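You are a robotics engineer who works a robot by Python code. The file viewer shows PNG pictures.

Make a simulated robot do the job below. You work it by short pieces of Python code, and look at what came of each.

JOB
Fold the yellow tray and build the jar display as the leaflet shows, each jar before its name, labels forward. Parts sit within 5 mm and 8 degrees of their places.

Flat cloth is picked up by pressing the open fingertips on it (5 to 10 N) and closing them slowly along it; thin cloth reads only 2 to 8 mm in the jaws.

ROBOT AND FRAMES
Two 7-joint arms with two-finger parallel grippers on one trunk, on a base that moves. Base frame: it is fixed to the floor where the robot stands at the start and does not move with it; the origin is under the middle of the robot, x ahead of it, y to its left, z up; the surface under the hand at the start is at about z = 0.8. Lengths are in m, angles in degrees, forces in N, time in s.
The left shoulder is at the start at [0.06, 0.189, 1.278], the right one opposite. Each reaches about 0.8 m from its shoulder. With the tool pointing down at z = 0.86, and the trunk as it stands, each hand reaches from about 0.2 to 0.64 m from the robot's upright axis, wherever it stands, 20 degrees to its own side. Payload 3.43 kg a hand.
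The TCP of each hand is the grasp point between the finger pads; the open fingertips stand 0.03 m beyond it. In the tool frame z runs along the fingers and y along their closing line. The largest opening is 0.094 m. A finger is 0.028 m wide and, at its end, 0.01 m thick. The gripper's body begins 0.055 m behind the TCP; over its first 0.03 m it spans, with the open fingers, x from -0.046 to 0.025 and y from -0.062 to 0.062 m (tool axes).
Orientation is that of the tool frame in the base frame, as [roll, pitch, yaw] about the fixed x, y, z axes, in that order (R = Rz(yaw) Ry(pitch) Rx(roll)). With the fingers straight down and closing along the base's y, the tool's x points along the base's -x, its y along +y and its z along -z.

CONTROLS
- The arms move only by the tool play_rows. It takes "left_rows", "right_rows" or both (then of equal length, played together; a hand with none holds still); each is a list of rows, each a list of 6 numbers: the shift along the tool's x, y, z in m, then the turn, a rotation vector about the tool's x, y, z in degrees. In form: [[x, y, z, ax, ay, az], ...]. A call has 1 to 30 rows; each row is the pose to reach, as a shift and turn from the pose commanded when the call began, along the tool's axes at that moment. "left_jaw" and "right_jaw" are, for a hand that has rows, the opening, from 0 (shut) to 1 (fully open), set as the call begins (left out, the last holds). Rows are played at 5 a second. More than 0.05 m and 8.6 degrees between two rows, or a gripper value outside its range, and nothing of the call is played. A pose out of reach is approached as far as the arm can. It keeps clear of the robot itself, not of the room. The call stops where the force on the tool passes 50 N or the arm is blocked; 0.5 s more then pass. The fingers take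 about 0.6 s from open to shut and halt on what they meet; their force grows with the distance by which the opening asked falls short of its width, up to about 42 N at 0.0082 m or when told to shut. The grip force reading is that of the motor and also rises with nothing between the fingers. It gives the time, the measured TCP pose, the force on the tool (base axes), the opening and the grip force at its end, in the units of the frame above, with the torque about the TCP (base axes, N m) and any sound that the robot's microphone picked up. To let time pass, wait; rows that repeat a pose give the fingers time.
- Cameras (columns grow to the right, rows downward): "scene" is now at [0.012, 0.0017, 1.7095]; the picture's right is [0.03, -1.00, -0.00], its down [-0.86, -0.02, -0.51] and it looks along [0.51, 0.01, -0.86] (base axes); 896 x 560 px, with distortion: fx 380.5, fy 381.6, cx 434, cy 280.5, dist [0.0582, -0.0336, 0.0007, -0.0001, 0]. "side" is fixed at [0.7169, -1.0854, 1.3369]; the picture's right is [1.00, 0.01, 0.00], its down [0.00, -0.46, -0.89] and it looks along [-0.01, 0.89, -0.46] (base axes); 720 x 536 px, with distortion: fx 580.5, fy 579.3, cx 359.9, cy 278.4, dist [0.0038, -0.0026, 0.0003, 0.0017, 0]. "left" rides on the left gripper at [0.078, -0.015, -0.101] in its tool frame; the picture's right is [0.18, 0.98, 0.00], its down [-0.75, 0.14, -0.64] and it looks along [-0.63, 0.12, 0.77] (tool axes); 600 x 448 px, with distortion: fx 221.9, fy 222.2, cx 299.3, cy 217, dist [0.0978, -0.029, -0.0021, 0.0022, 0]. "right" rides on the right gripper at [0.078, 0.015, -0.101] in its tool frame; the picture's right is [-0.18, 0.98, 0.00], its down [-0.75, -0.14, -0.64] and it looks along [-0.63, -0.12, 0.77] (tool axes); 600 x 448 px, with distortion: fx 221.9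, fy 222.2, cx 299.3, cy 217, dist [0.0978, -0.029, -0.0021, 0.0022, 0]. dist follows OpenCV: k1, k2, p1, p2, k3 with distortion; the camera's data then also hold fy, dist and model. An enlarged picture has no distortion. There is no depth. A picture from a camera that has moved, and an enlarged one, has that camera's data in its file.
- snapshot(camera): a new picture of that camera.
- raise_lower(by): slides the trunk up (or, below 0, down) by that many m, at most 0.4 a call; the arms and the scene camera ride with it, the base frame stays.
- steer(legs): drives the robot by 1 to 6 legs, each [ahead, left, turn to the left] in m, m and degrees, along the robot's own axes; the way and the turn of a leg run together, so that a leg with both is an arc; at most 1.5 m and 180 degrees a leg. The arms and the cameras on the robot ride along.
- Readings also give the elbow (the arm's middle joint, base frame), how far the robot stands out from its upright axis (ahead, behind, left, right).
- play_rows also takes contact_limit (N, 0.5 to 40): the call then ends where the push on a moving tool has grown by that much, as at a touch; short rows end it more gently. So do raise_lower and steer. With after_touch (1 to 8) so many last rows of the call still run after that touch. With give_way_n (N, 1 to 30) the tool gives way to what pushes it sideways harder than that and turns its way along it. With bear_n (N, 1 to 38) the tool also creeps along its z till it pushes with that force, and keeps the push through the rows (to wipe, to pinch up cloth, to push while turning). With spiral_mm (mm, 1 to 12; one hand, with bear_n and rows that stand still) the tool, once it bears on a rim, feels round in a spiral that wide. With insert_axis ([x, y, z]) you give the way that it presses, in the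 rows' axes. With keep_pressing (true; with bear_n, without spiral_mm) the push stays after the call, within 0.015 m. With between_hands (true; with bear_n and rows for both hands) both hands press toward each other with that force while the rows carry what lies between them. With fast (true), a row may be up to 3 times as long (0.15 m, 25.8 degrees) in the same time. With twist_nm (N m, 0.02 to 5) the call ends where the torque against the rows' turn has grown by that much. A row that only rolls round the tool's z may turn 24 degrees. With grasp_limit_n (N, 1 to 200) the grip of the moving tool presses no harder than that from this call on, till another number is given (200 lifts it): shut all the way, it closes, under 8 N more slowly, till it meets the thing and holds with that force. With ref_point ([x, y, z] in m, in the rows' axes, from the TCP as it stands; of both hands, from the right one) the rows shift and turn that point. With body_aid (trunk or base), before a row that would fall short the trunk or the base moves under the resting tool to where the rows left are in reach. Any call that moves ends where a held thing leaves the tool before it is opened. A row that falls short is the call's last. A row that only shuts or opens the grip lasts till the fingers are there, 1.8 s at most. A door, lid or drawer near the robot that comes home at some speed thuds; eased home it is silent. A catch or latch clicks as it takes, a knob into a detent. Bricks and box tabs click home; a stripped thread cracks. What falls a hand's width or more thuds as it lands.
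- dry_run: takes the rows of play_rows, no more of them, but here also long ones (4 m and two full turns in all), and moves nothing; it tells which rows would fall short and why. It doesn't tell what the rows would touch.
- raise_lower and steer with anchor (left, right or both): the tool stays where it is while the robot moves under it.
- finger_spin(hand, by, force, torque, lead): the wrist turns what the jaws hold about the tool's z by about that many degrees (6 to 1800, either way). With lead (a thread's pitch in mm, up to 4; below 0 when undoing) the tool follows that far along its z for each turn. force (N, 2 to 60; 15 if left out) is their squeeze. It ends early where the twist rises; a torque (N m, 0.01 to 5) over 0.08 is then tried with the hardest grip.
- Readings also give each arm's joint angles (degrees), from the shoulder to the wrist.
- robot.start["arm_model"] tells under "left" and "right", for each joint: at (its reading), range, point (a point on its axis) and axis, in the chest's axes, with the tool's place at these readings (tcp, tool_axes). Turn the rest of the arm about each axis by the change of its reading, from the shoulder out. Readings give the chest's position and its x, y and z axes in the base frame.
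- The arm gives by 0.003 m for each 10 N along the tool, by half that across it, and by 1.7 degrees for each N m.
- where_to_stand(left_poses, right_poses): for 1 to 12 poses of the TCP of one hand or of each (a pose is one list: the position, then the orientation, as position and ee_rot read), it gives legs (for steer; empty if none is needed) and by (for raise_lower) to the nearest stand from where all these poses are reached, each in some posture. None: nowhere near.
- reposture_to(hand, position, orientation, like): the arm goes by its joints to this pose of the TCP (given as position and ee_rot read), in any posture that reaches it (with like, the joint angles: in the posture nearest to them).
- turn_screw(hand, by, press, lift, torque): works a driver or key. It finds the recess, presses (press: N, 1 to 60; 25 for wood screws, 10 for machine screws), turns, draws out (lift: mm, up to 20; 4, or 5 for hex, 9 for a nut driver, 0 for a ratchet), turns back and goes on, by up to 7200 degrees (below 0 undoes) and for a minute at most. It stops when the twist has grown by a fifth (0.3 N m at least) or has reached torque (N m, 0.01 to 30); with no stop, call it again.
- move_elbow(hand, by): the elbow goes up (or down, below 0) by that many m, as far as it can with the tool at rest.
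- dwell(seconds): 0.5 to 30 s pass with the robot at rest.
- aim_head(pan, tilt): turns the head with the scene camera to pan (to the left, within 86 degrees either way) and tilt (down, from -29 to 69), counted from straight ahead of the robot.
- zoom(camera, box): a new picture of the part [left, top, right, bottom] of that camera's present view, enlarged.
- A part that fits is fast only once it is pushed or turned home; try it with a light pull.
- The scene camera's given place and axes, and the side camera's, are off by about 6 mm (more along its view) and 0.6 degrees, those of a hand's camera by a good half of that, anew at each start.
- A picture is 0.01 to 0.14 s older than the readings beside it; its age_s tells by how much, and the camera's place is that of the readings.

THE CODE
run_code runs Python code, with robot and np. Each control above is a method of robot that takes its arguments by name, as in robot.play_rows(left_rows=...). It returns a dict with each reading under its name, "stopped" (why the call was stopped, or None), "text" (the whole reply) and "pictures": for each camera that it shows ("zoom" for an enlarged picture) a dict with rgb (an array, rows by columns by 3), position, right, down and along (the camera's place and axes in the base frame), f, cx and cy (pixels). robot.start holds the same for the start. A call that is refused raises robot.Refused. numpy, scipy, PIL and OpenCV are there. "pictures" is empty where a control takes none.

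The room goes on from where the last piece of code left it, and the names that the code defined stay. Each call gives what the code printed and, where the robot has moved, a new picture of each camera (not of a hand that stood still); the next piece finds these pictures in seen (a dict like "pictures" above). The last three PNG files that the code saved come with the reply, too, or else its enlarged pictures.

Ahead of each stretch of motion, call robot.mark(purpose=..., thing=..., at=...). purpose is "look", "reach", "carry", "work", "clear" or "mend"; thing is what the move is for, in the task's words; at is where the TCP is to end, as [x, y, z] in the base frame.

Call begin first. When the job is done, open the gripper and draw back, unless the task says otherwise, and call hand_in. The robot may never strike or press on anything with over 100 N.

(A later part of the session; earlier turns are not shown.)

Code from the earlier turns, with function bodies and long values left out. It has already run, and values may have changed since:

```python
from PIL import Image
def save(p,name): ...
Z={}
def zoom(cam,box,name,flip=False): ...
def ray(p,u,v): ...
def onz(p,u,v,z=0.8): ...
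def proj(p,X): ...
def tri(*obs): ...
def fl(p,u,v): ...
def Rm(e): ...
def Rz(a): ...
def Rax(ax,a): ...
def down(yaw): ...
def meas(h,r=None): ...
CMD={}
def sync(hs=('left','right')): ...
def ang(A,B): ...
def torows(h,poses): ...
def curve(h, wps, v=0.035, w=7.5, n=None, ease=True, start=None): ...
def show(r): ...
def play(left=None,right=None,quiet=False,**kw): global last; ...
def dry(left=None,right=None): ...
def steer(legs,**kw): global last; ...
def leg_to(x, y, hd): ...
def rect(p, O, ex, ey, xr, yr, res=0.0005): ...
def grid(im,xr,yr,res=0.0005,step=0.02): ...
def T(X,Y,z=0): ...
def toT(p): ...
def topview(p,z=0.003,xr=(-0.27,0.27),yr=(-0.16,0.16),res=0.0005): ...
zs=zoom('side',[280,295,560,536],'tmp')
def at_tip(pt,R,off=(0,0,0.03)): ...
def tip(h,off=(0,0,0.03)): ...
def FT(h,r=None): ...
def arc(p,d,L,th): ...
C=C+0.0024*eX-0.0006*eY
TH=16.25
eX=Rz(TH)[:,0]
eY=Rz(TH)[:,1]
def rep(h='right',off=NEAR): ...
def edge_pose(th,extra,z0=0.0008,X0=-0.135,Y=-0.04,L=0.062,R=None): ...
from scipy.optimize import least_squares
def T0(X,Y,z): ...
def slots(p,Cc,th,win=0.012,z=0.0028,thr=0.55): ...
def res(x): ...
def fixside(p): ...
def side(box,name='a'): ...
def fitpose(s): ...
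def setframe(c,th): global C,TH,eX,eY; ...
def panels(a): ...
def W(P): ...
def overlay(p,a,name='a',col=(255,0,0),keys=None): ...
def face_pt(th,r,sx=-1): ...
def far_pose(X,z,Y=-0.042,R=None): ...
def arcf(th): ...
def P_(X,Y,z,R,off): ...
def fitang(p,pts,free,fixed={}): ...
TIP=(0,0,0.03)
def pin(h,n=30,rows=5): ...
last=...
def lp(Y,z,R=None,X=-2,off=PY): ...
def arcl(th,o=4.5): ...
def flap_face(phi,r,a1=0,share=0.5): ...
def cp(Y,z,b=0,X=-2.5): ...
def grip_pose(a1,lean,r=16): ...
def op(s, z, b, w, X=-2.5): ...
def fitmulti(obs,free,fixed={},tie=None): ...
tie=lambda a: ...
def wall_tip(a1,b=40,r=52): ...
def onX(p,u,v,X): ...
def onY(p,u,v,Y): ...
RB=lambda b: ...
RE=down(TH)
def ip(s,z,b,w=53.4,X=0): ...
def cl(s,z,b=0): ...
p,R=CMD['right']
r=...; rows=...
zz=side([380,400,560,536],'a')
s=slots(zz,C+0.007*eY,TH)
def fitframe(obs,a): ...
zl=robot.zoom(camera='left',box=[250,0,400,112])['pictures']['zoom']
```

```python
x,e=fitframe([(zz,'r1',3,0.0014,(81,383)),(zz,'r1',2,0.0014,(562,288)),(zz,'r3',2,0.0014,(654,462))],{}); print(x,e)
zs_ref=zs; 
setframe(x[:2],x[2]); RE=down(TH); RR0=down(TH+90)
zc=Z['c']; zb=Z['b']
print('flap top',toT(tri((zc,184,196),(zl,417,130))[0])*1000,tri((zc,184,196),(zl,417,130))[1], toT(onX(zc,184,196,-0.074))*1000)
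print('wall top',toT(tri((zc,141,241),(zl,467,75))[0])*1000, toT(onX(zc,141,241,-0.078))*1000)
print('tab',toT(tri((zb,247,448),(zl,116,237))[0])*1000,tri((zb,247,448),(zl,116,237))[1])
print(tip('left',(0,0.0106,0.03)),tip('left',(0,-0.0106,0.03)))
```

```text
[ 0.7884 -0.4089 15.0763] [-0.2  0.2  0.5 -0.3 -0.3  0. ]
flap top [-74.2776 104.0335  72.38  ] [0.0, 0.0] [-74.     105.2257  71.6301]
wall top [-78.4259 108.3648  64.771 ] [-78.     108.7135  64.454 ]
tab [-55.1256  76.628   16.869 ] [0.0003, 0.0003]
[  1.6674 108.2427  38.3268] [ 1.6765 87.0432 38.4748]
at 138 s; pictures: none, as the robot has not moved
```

```python
p,R=CMD['left']; piv=p+R@np.array([0,0.0106,0.003]); print(toT(piv)*1000)
def rock(b,dz=0,ds=0): Rn=Rax(eX,b)@R; return (piv+[0,0,dz/1000]+eY*ds/1000-Rn@np.array([0,0.0106,0.003]),Rn)
rows=[rock(b,-0.3) for b in (2,4,6,8,10)]
robot.mark(purpose='work',thing='yellow tray',at=list(rows[-1][0]))
r=play(rows+[rows[-1]],left_jaw=0.0,grasp_limit_n=24,quiet=True,contact_limit=20); rep('left',TIP); print(r['left_opening'],r['left_finger_force'],r['t']); print([l for l in r['text'].split('\n') if 'sound' in l or 'click' in l or 'heard' in l])
z=side([330,300,430,375],'b'); zoom('scene',[390,255,530,345],'c')
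```

```text
[  0.7029 110.0113  65.    ]
None tip [  3.8599 102.8882  37.0456] cmd [  0.722  104.2608  36.2695] F [1.6753 2.7592 4.7   ] T [-0.5, -0.24, 0.19] other F [ 1.4074 -1.3112 11.8   ]
0.02 25.4 139.6
[]
at 140 s; pictures: scene, left, side, b.png, c.png
```

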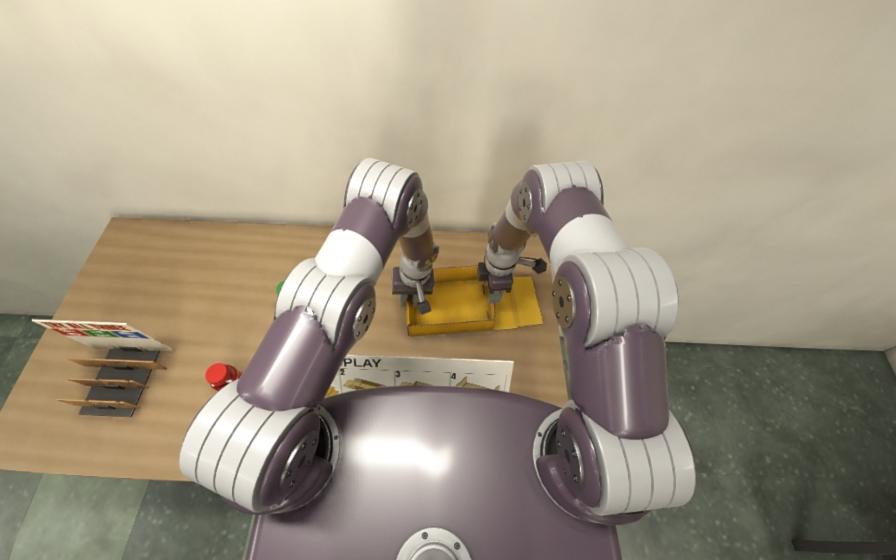

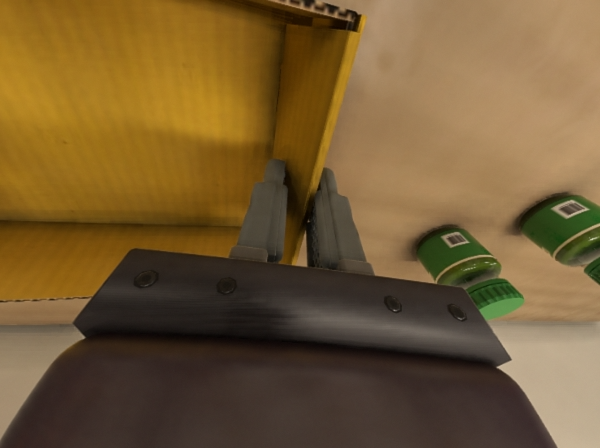

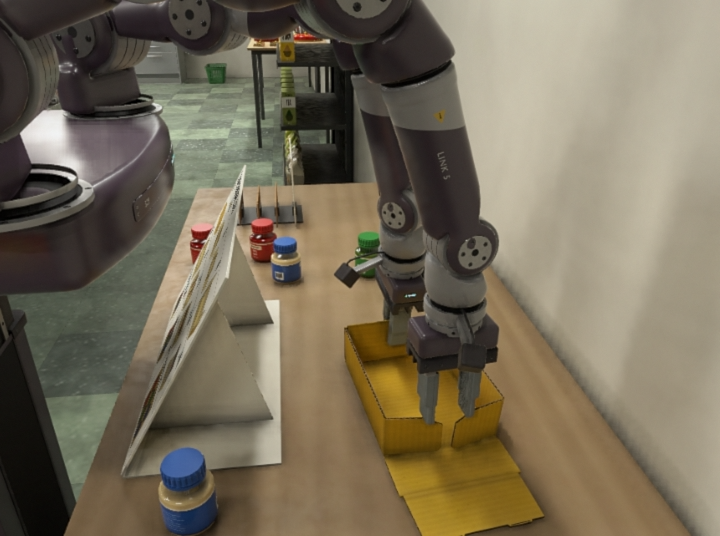

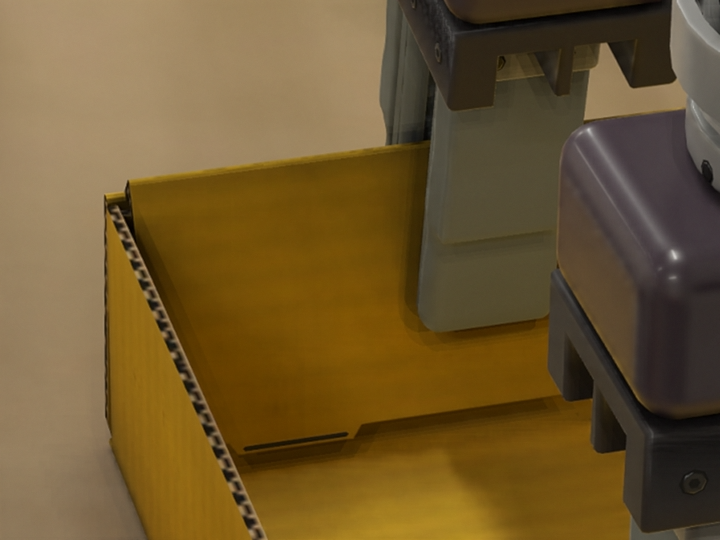

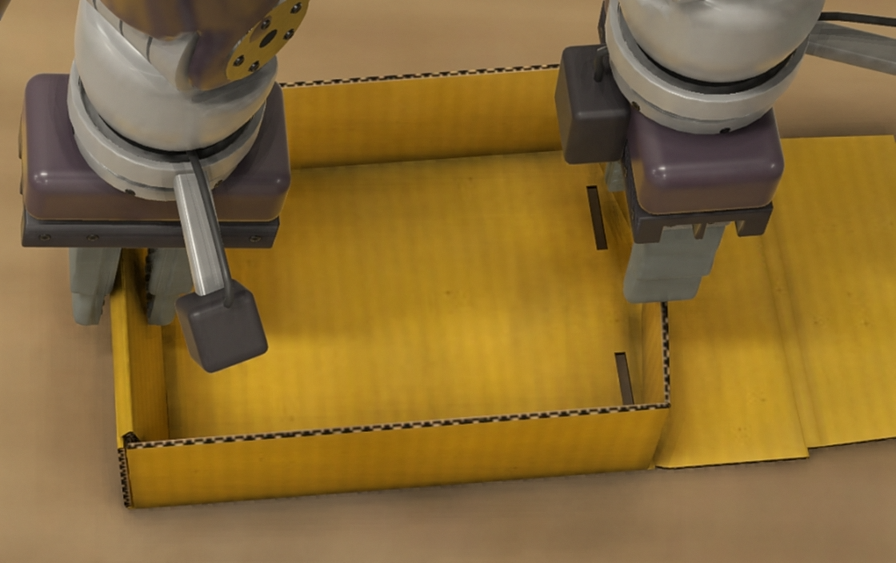

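```python
rows=[rock(b,-0.6,0.5) for b in (12,14,16,18,19.5)]
r=play(rows+[rows[-1]],quiet=True,contact_limit=20); rep('left',TIP); print(r['left_opening'],r['left_finger_force'],r['t']); print(r['text'].split('head pan')[1])
z=side([330,300,430,375],'b'); zoom('scene',[390,255,530,345],'c')
```

```text
None tip [  1.4477 107.8412  37.7673] cmd [  0.722  109.5321  35.4103] F [2.1692 1.9012 3.9   ] T [-0.46, -0.08, 0.17] other F [ 0.3378 -1.4373  9.5   ]
0.0187 25.1 142.0
, tilt: [1.5, 59.6]
stops so far: 2, the hardest at 65 N
at 143 s; pictures: scene, left, side, b.png, c.png
```

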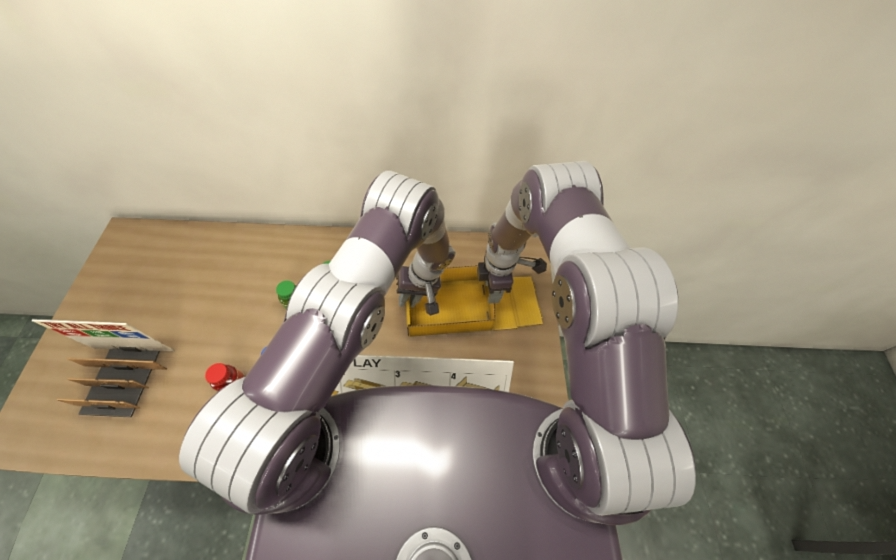

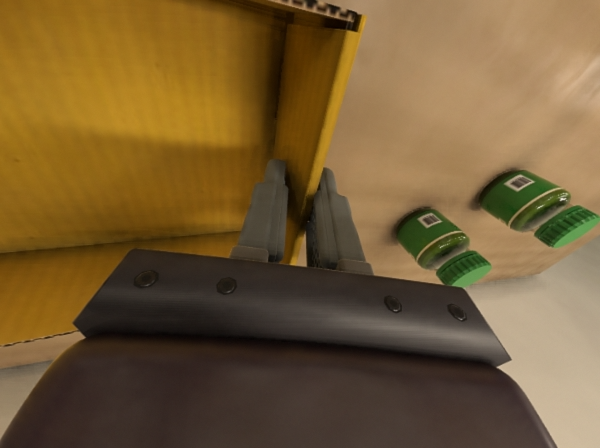

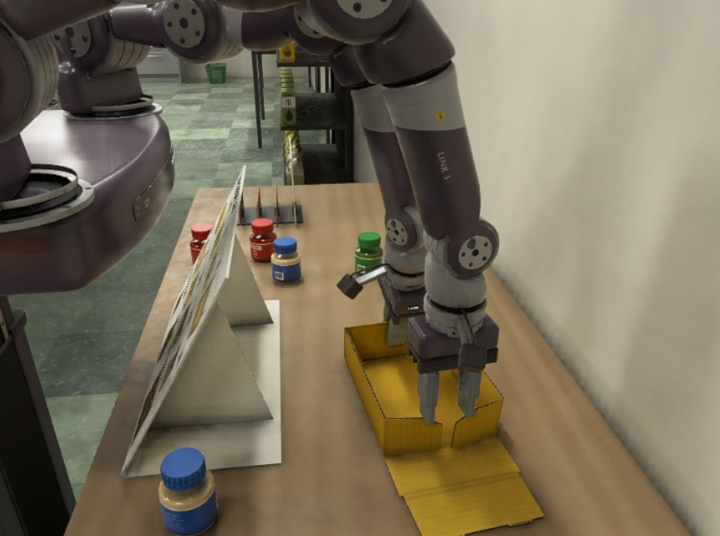

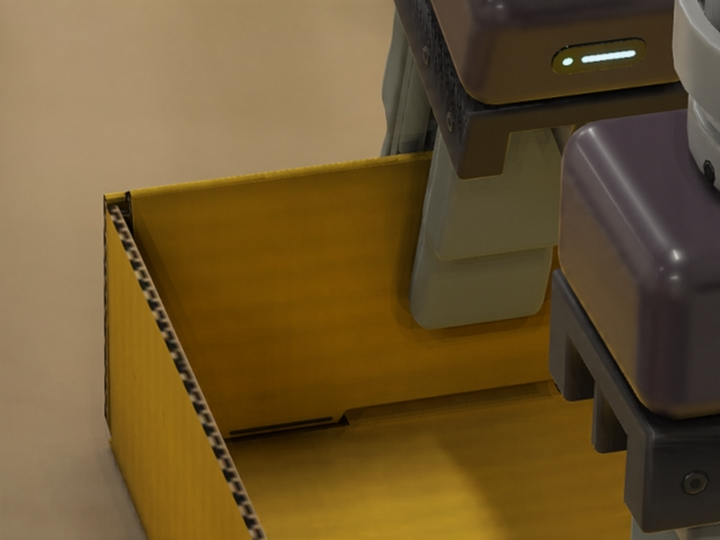

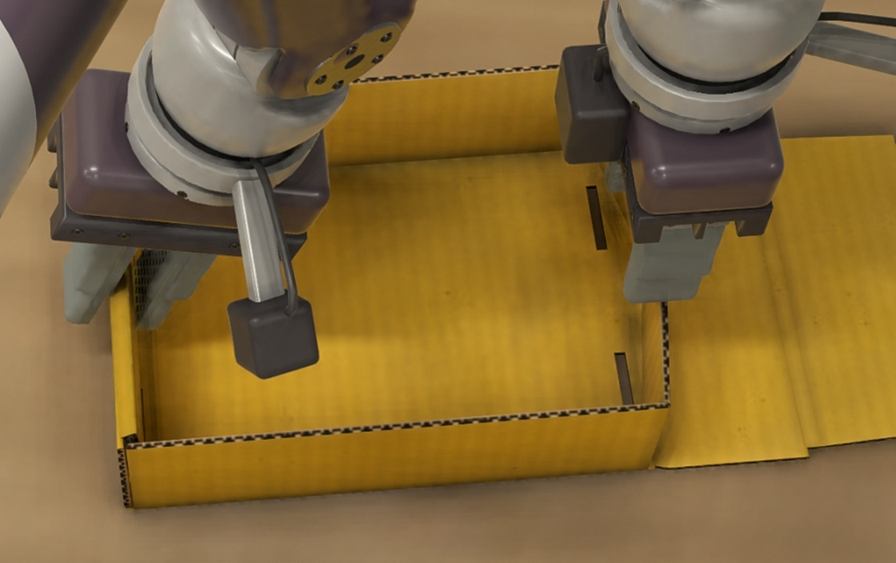

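```python
zc=side([352,345,392,375],'a')
zl=robot.zoom(camera='left',box=[250,0,400,112])['pictures']['zoom']; Image.fromarray(zl['rgb']).save('d.png')
print(toT(onX(zc,*proj(zc,W([[-0.0255,0.0995,0.0028]]))[0],-0.0255)),proj(zc,W([[-0.0255,0.0995,0.0028],[-0.0255,0.1043,0.0028]])))
```

```text
[-0.0255  0.0994  0.0028] [[459.1527 251.9618]
 [446.5067 226.0301]]
at 143 s; pictures: a.png, d.png
```

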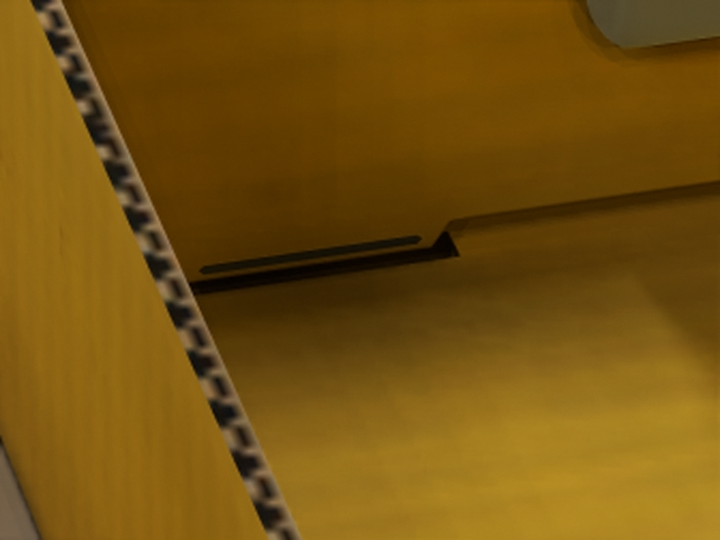

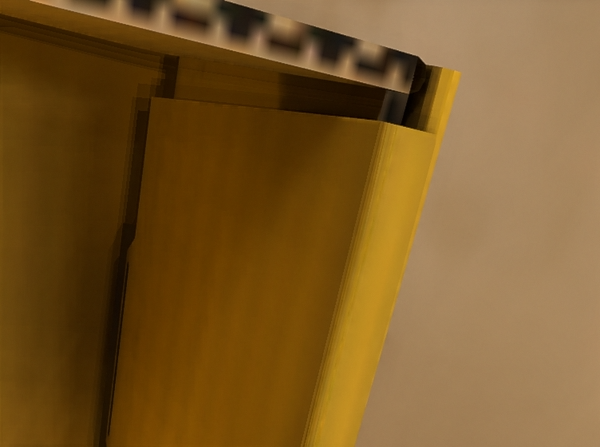

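```python
rows=[rock(b,-0.8,0.8) for b in (21.5,23.5,25.5,27)]
dry(rows)
r=play(rows+[rows[-1]],quiet=True,contact_limit=20); rep('left',TIP); print(r['left_opening'],r['left_finger_force'],r['t']); print(r['text'].split('head pan')[1])
zc=side([352,345,392,375],'a'); z=side([330,300,430,375],'b')
```

```text
every row is in reach
None tip [  1.4563 108.3725  37.9226] cmd [  0.722  113.6243  35.3305] F [-0.5801 -5.2291  8.9   ] T [-0.73, -0.1, 0.09] other F [ 1.4594 -1.1181 11.1   ]
0.0205 26.2 143.8
, tilt: [1.5, 59.6]
stops so far: 2, the hardest at 65 N
at 144 s; pictures: scene, left, side, a.png, b.png
```

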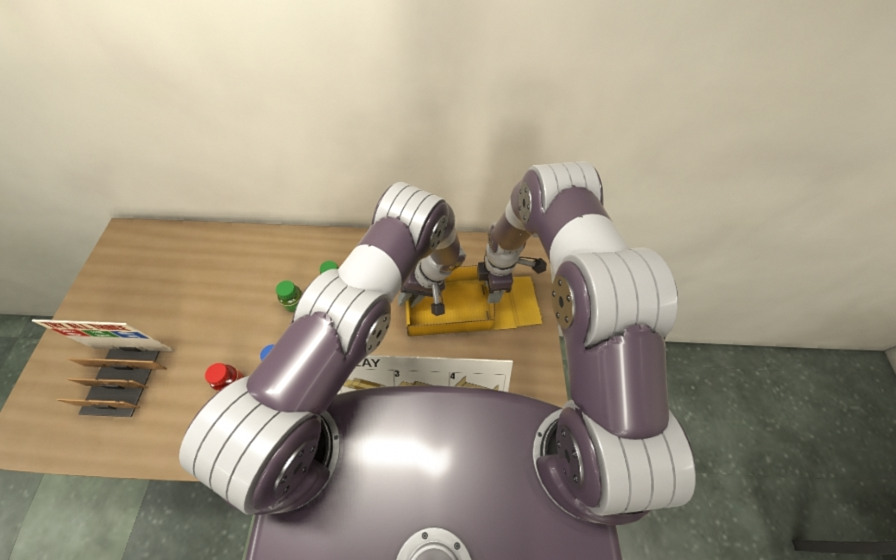

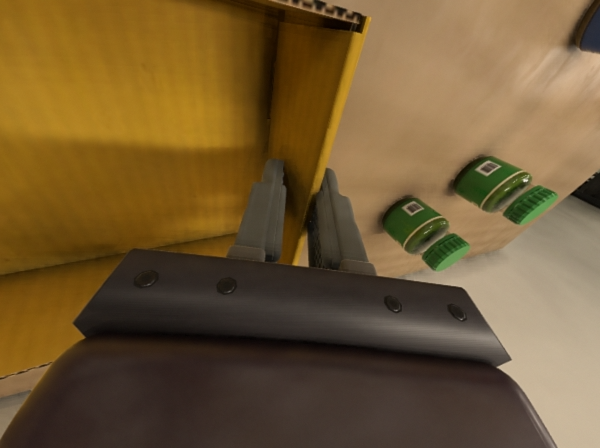

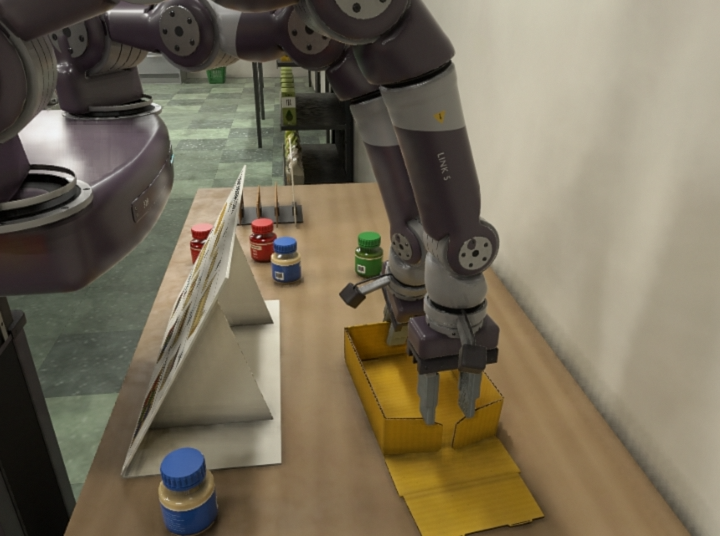

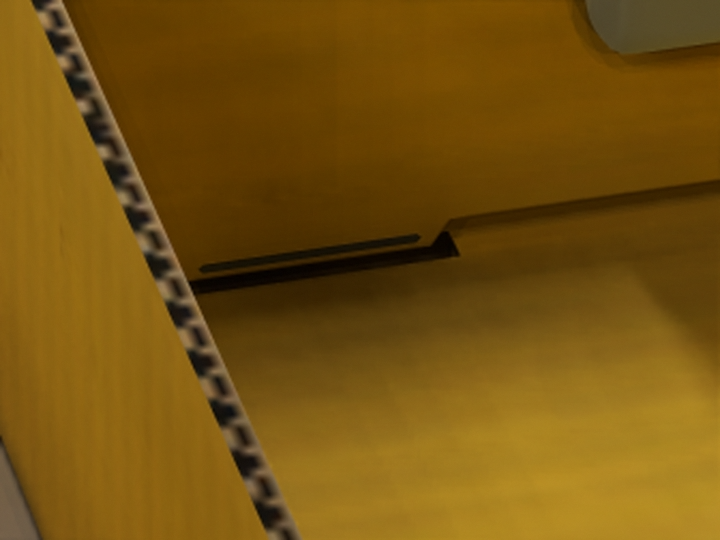

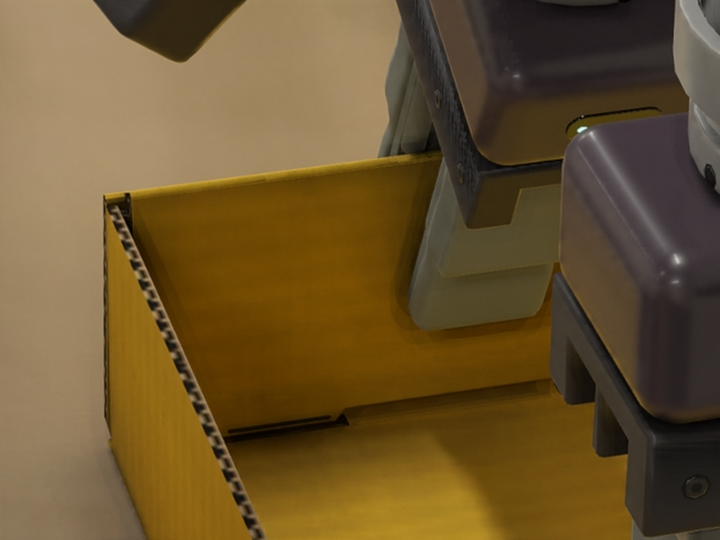

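```python
print(last['text']); print([k for k in last.keys()])
zl=robot.zoom(camera='left',box=[240,0,390,112])['pictures']['zoom']; Image.fromarray(zl['rgb']).save('d.png')
zc2=side([338,318,378,348],'c')
zoom('scene',[398,305,438,340],'e')
```

```text
t: 143.8
left_position: [0.7649, -0.3164, 0.865]
left_ee_rot: [154.5, 0.2, -164.8]
left_wrist_force: [0.8, -5.2, 8.9]
left_ft_torque: [-0.73, -0.1, 0.09]
left_opening: 0.0205
left_finger_force: 26.2
left_joint angles: [-27.1, 88.2, -13.0, 84.4, -34.3, 40.0, 63.4]
left_elbow: [0.6658, -0.3608, 1.2913]
right_position: [0.8203, -0.5185, 0.8893]
right_ee_rot: [-179.4, -0.2, -75.0]
right_wrist_force: [1.7, -0.7, 11.1]
right_ft_torque: [-0.05, -0.1, 0.01]
right_opening: 0.0406
right_finger_force: 0.1
right_joint angles: [-7.6, 55.9, 33.0, 71.7, -1.3, 18.7, -87.0]
right_elbow: [0.6981, -0.553, 1.3385]
left joints allow a turn about the tool's z of: [230.0, -100.0]
trunk travel left (down, up): [-0.854, 0.136]
robot x, y, heading: [0.3316, -0.4577, 8.9]
stands out: [0.522, 0.263, 0.276, 0.267]
chest position: [0.3326, -0.4597, 1.2813]
chest axes: [[0.9872, 0.1592, -0.0008], [-0.1592, 0.9872, 0.0012], [0.001, -0.0011, 1.0]]
head pan, tilt: [1.5, 59.6]
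stops so far: 2, the hardest at 65 N
['stopped', 'text', 't', 'left_position', 'left_ee_rot', 'left_wrist_force', 'left_ft_torque', 'left_opening', 'left_finger_force', 'left_joint angles', 'left_elbow', 'right_position', 'right_ee_rot', 'right_wrist_force', 'right_ft_torque', 'right_opening', 'right_finger_force', 'right_joint angles', 'right_elbow', "left joints allow a turn about the tool's z of", 'trunk travel left (down, up)', 'robot x, y, heading', 'stands out', 'chest position', 'chest axes', 'head pan, tilt', 'stops so far', 'pictures']
at 144 s; pictures: d.png, c.png, e.png
```

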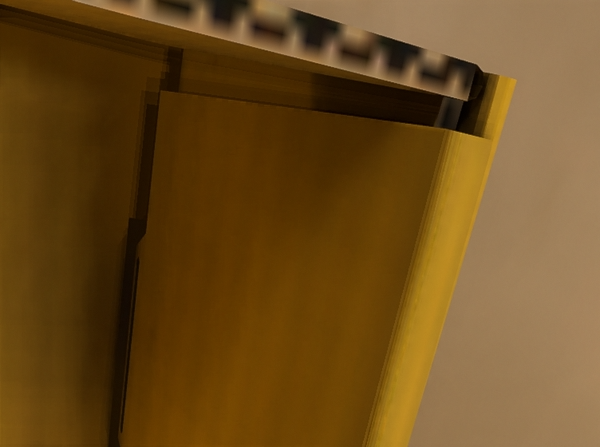

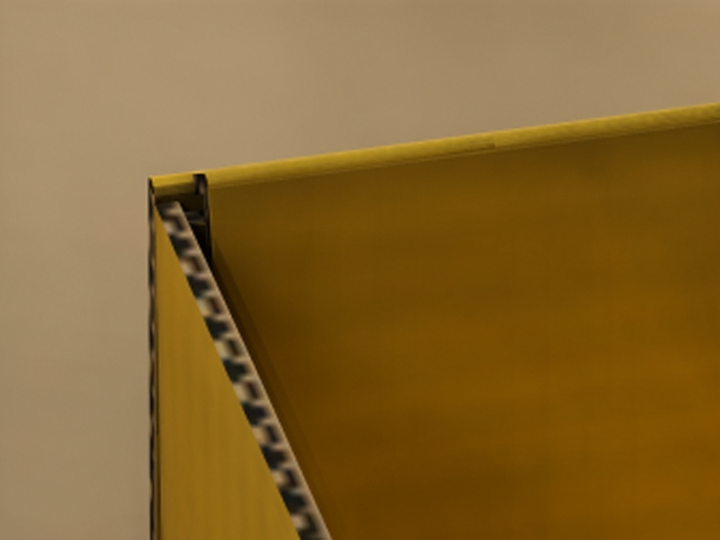

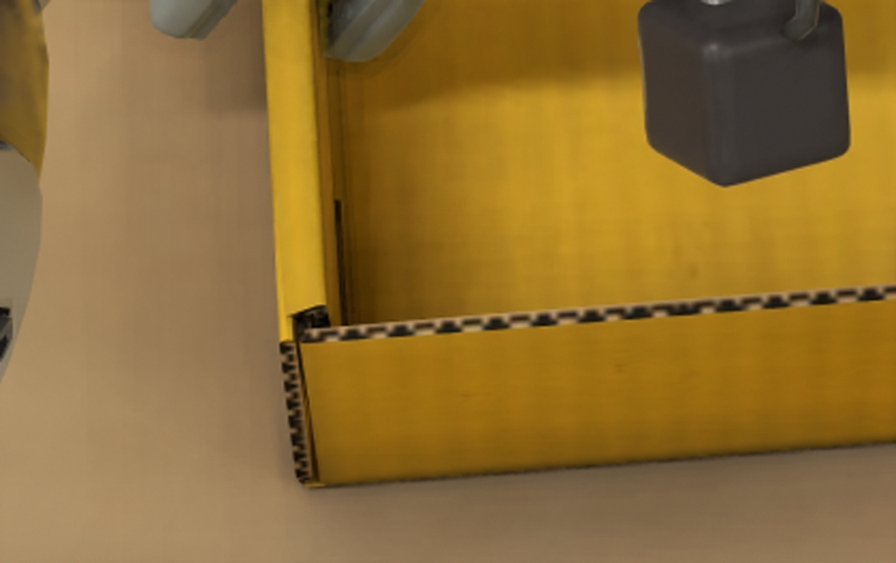

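```python
LOG=[]
_play=play
def play(*a,**k):
    r=_play(*a,**k); LOG.append(r['text'])
    known=('t:','left_','right_','left joints','right joints','trunk travel','robot x','stands out','chest','head pan','stops so far','stopped')
    for l in r['text'].split('\n'):
        if not l.startswith(known): print('  >>',l)
    return r
for n,uv,X in (('h3 front',(447,128),-0.074),('h2 strip',(487,138),-0.074),('wall top out',(516,78),-0.078),('flap bottom',(160,92),-0.0705),('slot corner',(129,218),-0.056),('tab bottom',(136,250),-0.0525)):
    print(n,toT(onX(zl,*uv,X))*1000)
print('h3',toT(tri((zc2,208,190),(zl,447,128))[0])*1000,tri((zc2,208,190),(zl,447,128))[1])
print('wall',toT(tri((zc2,148,178),(zl,516,78))[0])*1000,tri((zc2,148,178),(zl,516,78))[1])
for pt in ([-0.074,0.1005,0.0654],[-0.074,0.102,0.0668],[-0.078,0.1104,0.0654],[-0.078,0.109,0.0668]): print(pt,proj(zc2,W([pt])),proj(zl,W([pt])))
```

```text
h3 front [  -74.     -1541.8464  2349.4646]
h2 strip [  -74.     -1682.4526  2377.4237]
wall top out [-78.      72.0145 110.2744]
flap bottom [-70.5    132.7324 -80.1814]
slot corner [-56.     102.9544 -13.2616]
tab bottom [-52.5    102.9769  -9.022 ]
h3 [-75.3742  98.7372  68.7893] [0.0006, 0.0006]
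wall [-79.7745 106.027   66.5356] [0.0006, 0.0006]
[-0.074, 0.1005, 0.0654] [[211.6743 206.392 ]] [[430.5329 152.9009]]
[-0.074, 0.102, 0.0668] [[208.1419 186.5571]] [[452.7268 158.5061]]
[-0.078, 0.1104, 0.0654] [[150.0289 160.3434]] [[531.0868 118.7828]]
[-0.078, 0.109, 0.0668] [[153.0423 155.5424]] [[529.176  117.7355]]
at 144 s; pictures: none, as the robot has not moved
```

```python
p,R=meas('left'); Rn=Rax(eX,21)@RE
tgt=P_(1.0,107,39.5,Rn,TIP)
robot.mark(purpose='work',thing='yellow tray',at=list(tgt[0]))
r=play([tgt]*3,left_jaw=28/94,quiet=True); rep('left',TIP); print(r['left_opening'],r['left_finger_force'],r['t'])
zc=side([352,345,392,375],'a'); z=side([330,300,430,375],'b')
```

```text
None tip [  1.2515 106.4533  41.0926] cmd [  1.  107.   39.5] F [-0.3941 -0.7327 -0.26  ] T [-0.05, -0.02, 0.01] other F [ 0.0403 -1.3883 10.29  ]
0.026 2.0 144.6
at 145 s; pictures: scene, left, side, a.png, b.png
```

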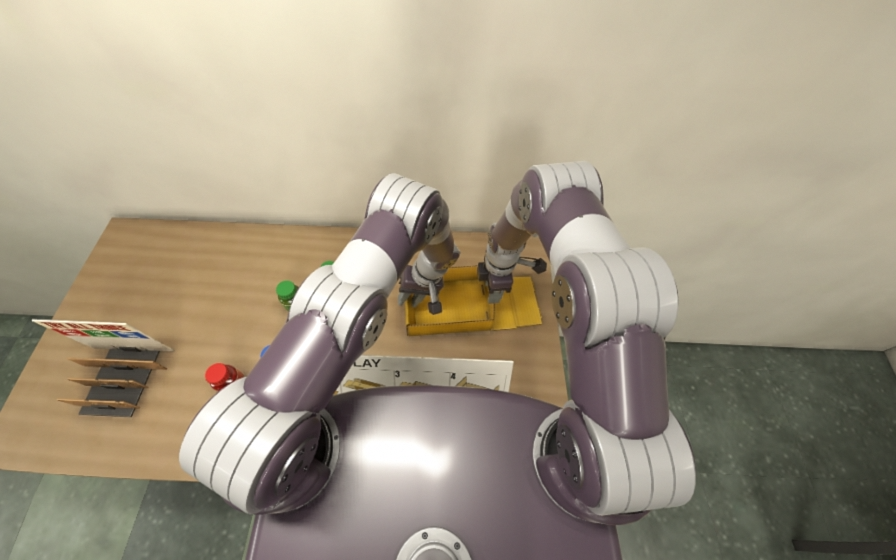

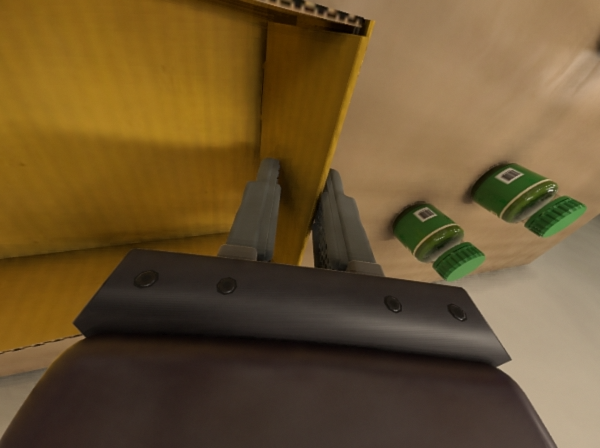

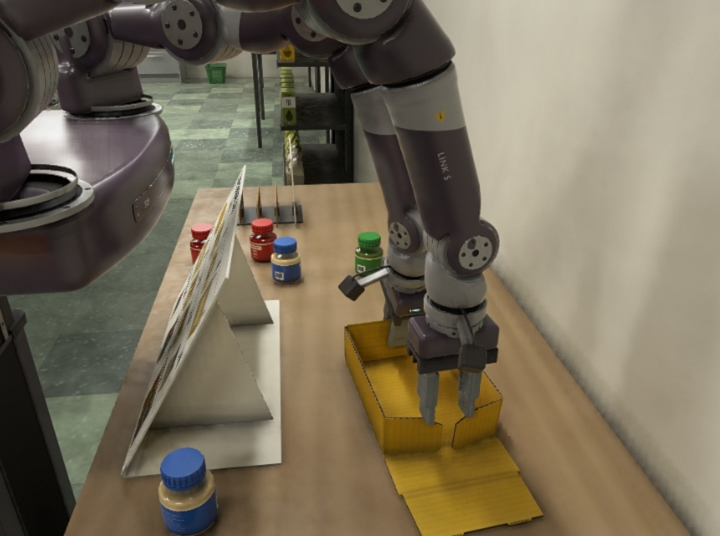

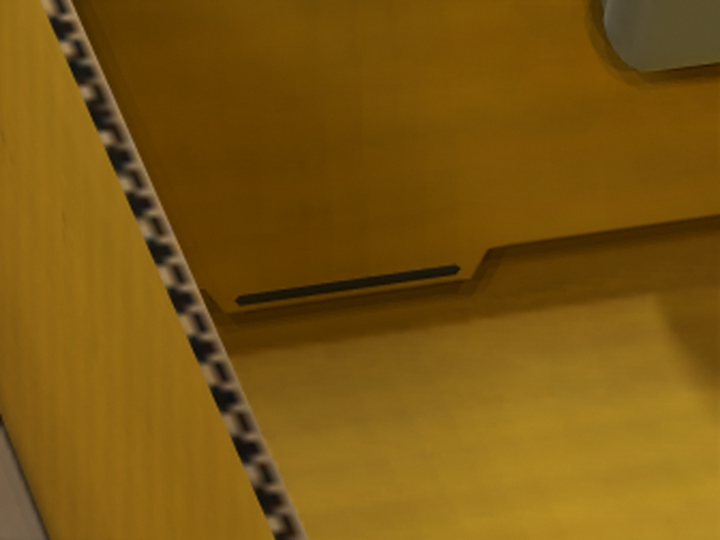

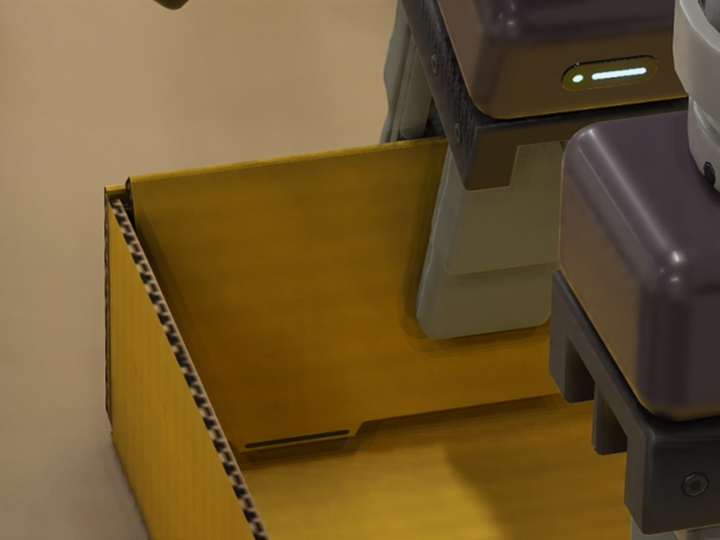

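```python
def ct(s,z,th): return P_(1.0,s,z,Rax(eX,th)@RE,TIP)
robot.mark(purpose='mend',thing='yellow tray',at=list(ct(110,32,27)[0]))
rows=[ct(105,39,14),ct(103.5,38.5,7),ct(102.5,38,0),ct(102.5,38,-2)]
r=play(rows,left_jaw=22/94,quiet=True,contact_limit=15); rep('left',TIP); print(r['left_opening'],r['left_finger_force'])
z=side([330,300,430,375],'b')
r=play([ct(103,38,-2),ct(103.5,38,-2)],left_jaw=0.0,grasp_limit_n=22,quiet=True); rep('left',TIP); print(r['left_opening'],r['left_finger_force'])
z=side([330,300,430,375],'c')
```

```text
None tip [ 1.4112 99.348  39.2244] cmd [  1.  102.5  38. ] F [-0.3641 -1.3518  1.    ] T [-0.03, 0.01, 0.03] other F [ 0.1001 -1.1662 10.6   ]
0.0223 1.0
None tip [  0.9572 103.5487  38.1264] cmd [  1.  103.5  38. ] F [-0.8986  1.2777  1.5   ] T [-0.08, -0.01, 0.03] other F [-0.6759  0.1821 11.5   ]
0.0113 19.5
at 148 s; pictures: scene, left, side, b.png, c.png
```

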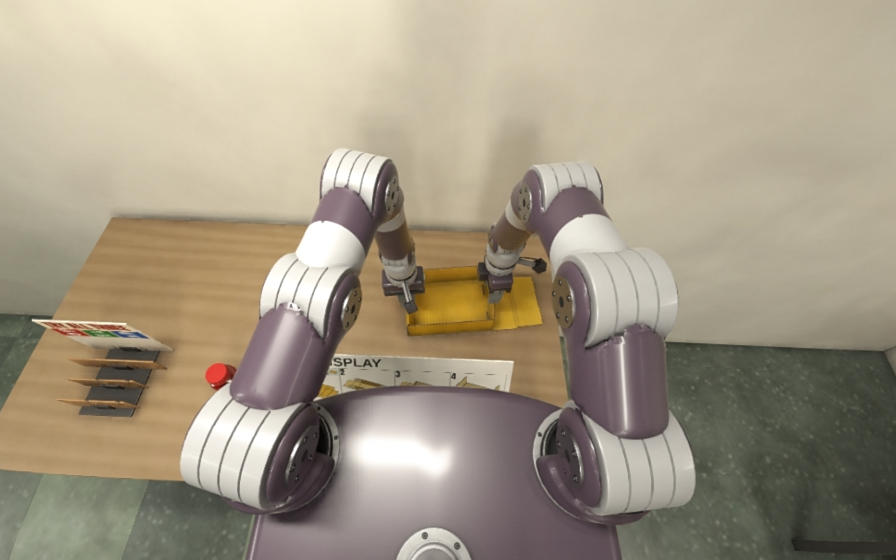

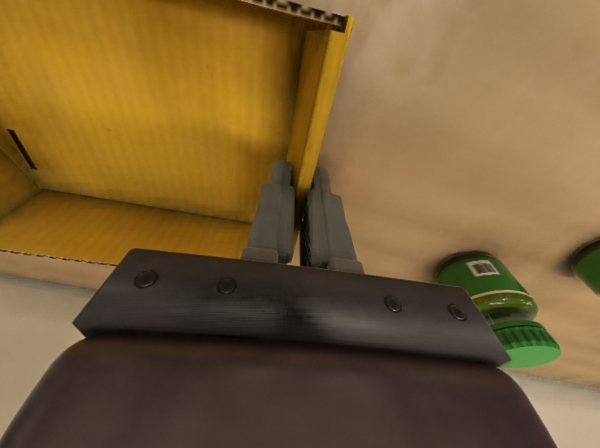

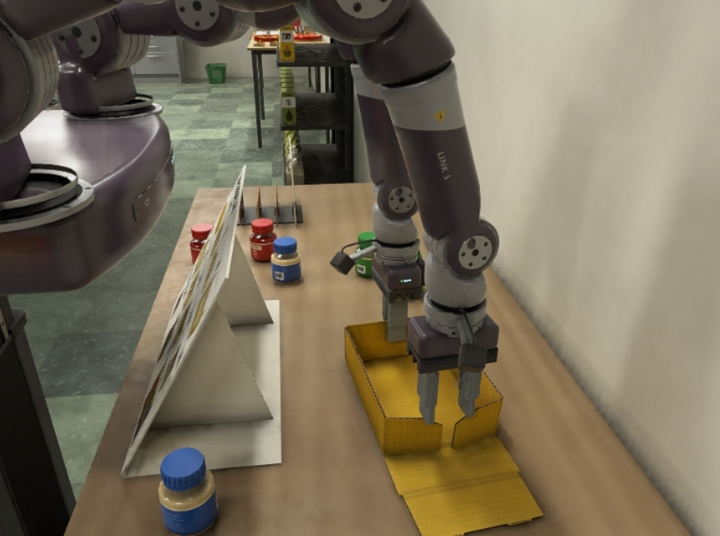

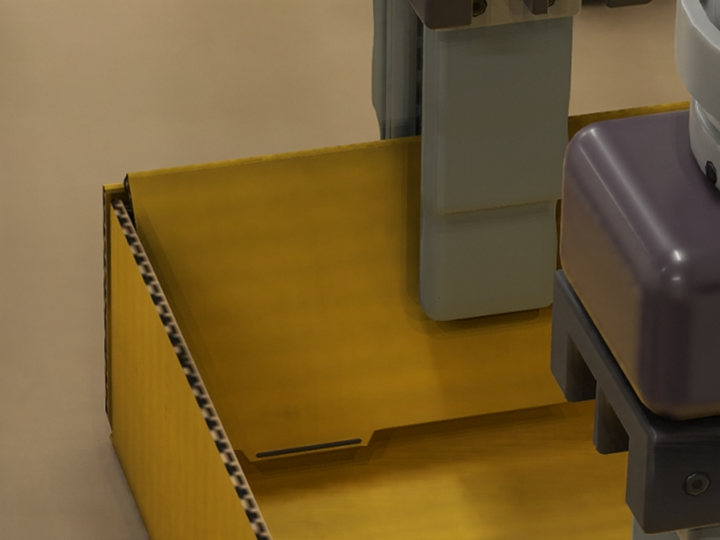

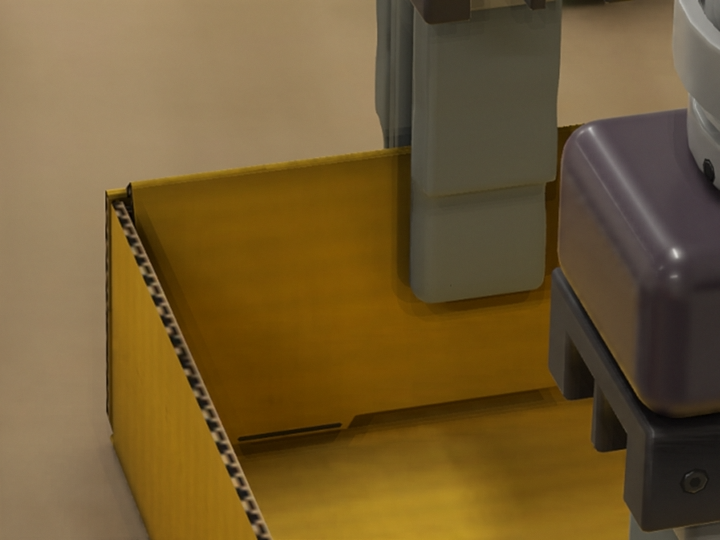

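```python
rows=[ct(104.5,37,1),ct(105.5,35.8,5),ct(106.6,34.6,9),ct(107.5,33.6,13),ct(108.3,32.8,17),ct(109,32.2,21)]
r=play(rows+[rows[-1]],quiet=True,contact_limit=28); rep('left',TIP); print(r['left_opening'],r['left_finger_force'],r['left_ee_rot'])
zc=side([352,345,392,375],'a'); z=side([330,300,430,375],'b')
```

```text
None tip [  1.691  107.9217  39.1453] cmd [  1.  109.   32.2] F [-3.8797  9.4339 24.3   ] T [-0.57, -0.08, 0.15] other F [ 1.552  -2.6965  8.4   ]
0.0169 24.9 [159.8, 0.1, -164.9]
at 150 s; pictures: scene, left, side, a.png, b.png
```

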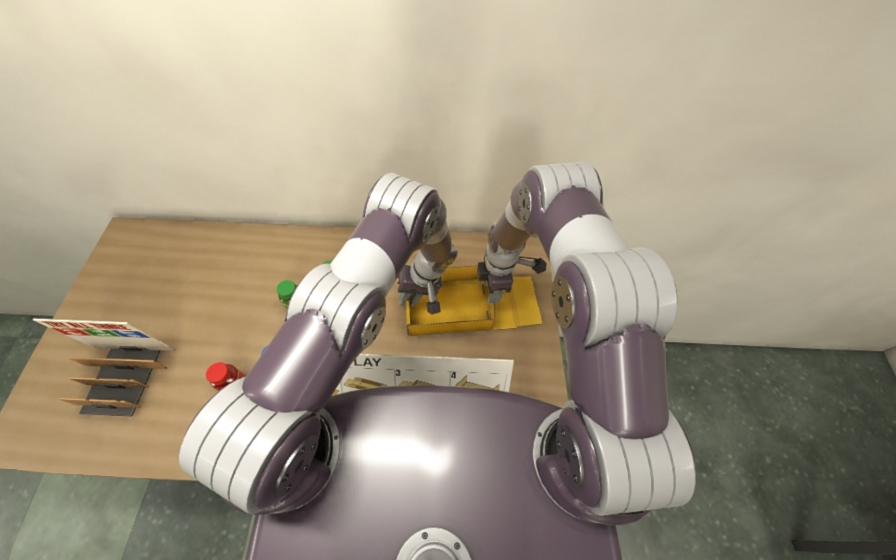

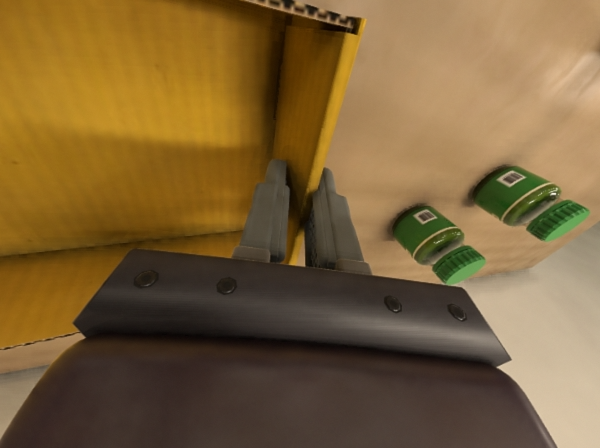

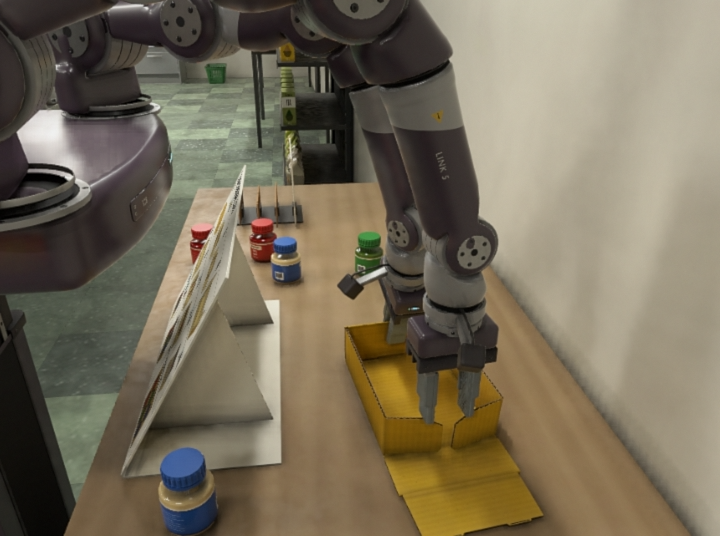

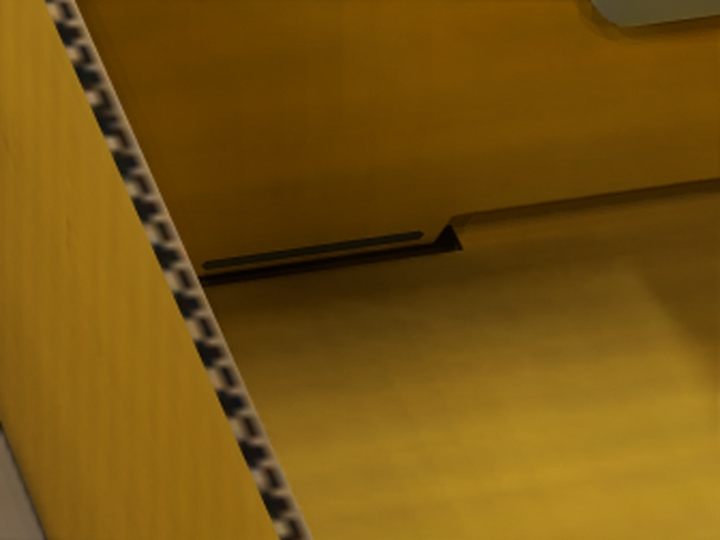

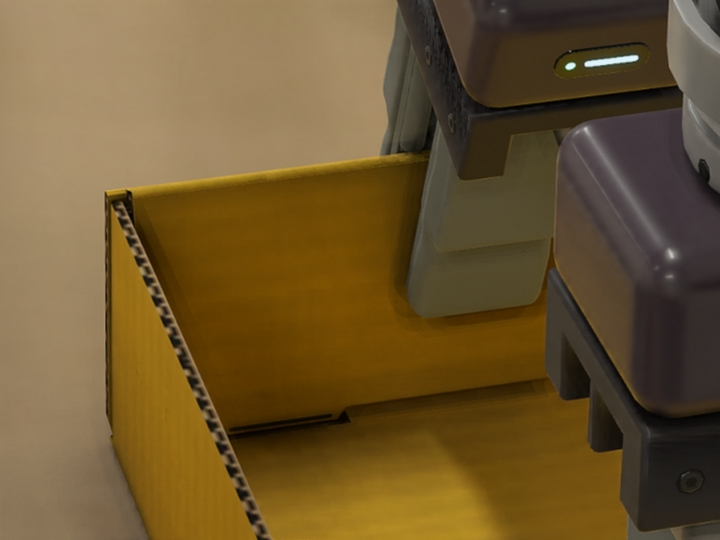

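```python
def cx(X,s,z,th): return P_(X,s,z,Rax(eX,th)@RE,TIP)
robot.mark(purpose='mend',thing='yellow tray',at=list(cx(-45,104,39,0)[0]))
rows=[cx(0,106.5,38.5,17),cx(-8,104.5,39,11),cx(-20,103.5,39,5),cx(-33,103,39,1),cx(-43,103,39,0),cx(-45,103,39,0)]
r=play(rows,left_jaw=23/94,quiet=True); rep('left',TIP); print(r['left_opening'],r['left_finger_force'])
r=play([cx(-45,104,39,0),cx(-45,104.5,39,0)],left_jaw=0.0,grasp_limit_n=12,quiet=True); rep('left',TIP); print(r['left_opening'],r['left_finger_force'])
z=side([320,280,540,480],'a'); zoom('scene',[390,255,530,345],'c')
```

```text
None tip [-43.4059 102.1666  39.0002] cmd [-45. 103.  39.] F [2.0056 0.9096 1.3   ] T [-0.03, -0.04, 0.04] other F [ 0.3862 -0.104   6.6   ]
0.0225 1.5
None tip [-44.1528 102.6119  39.0001] cmd [-45.  104.5  39. ] F [0.5833 1.3963 0.9   ] T [-0.06, -0.03, 0.14] other F [-0.0075 -0.4122  6.6   ]
0.0171 7.5
at 152 s; pictures: scene, left, side, a.png, c.png
```

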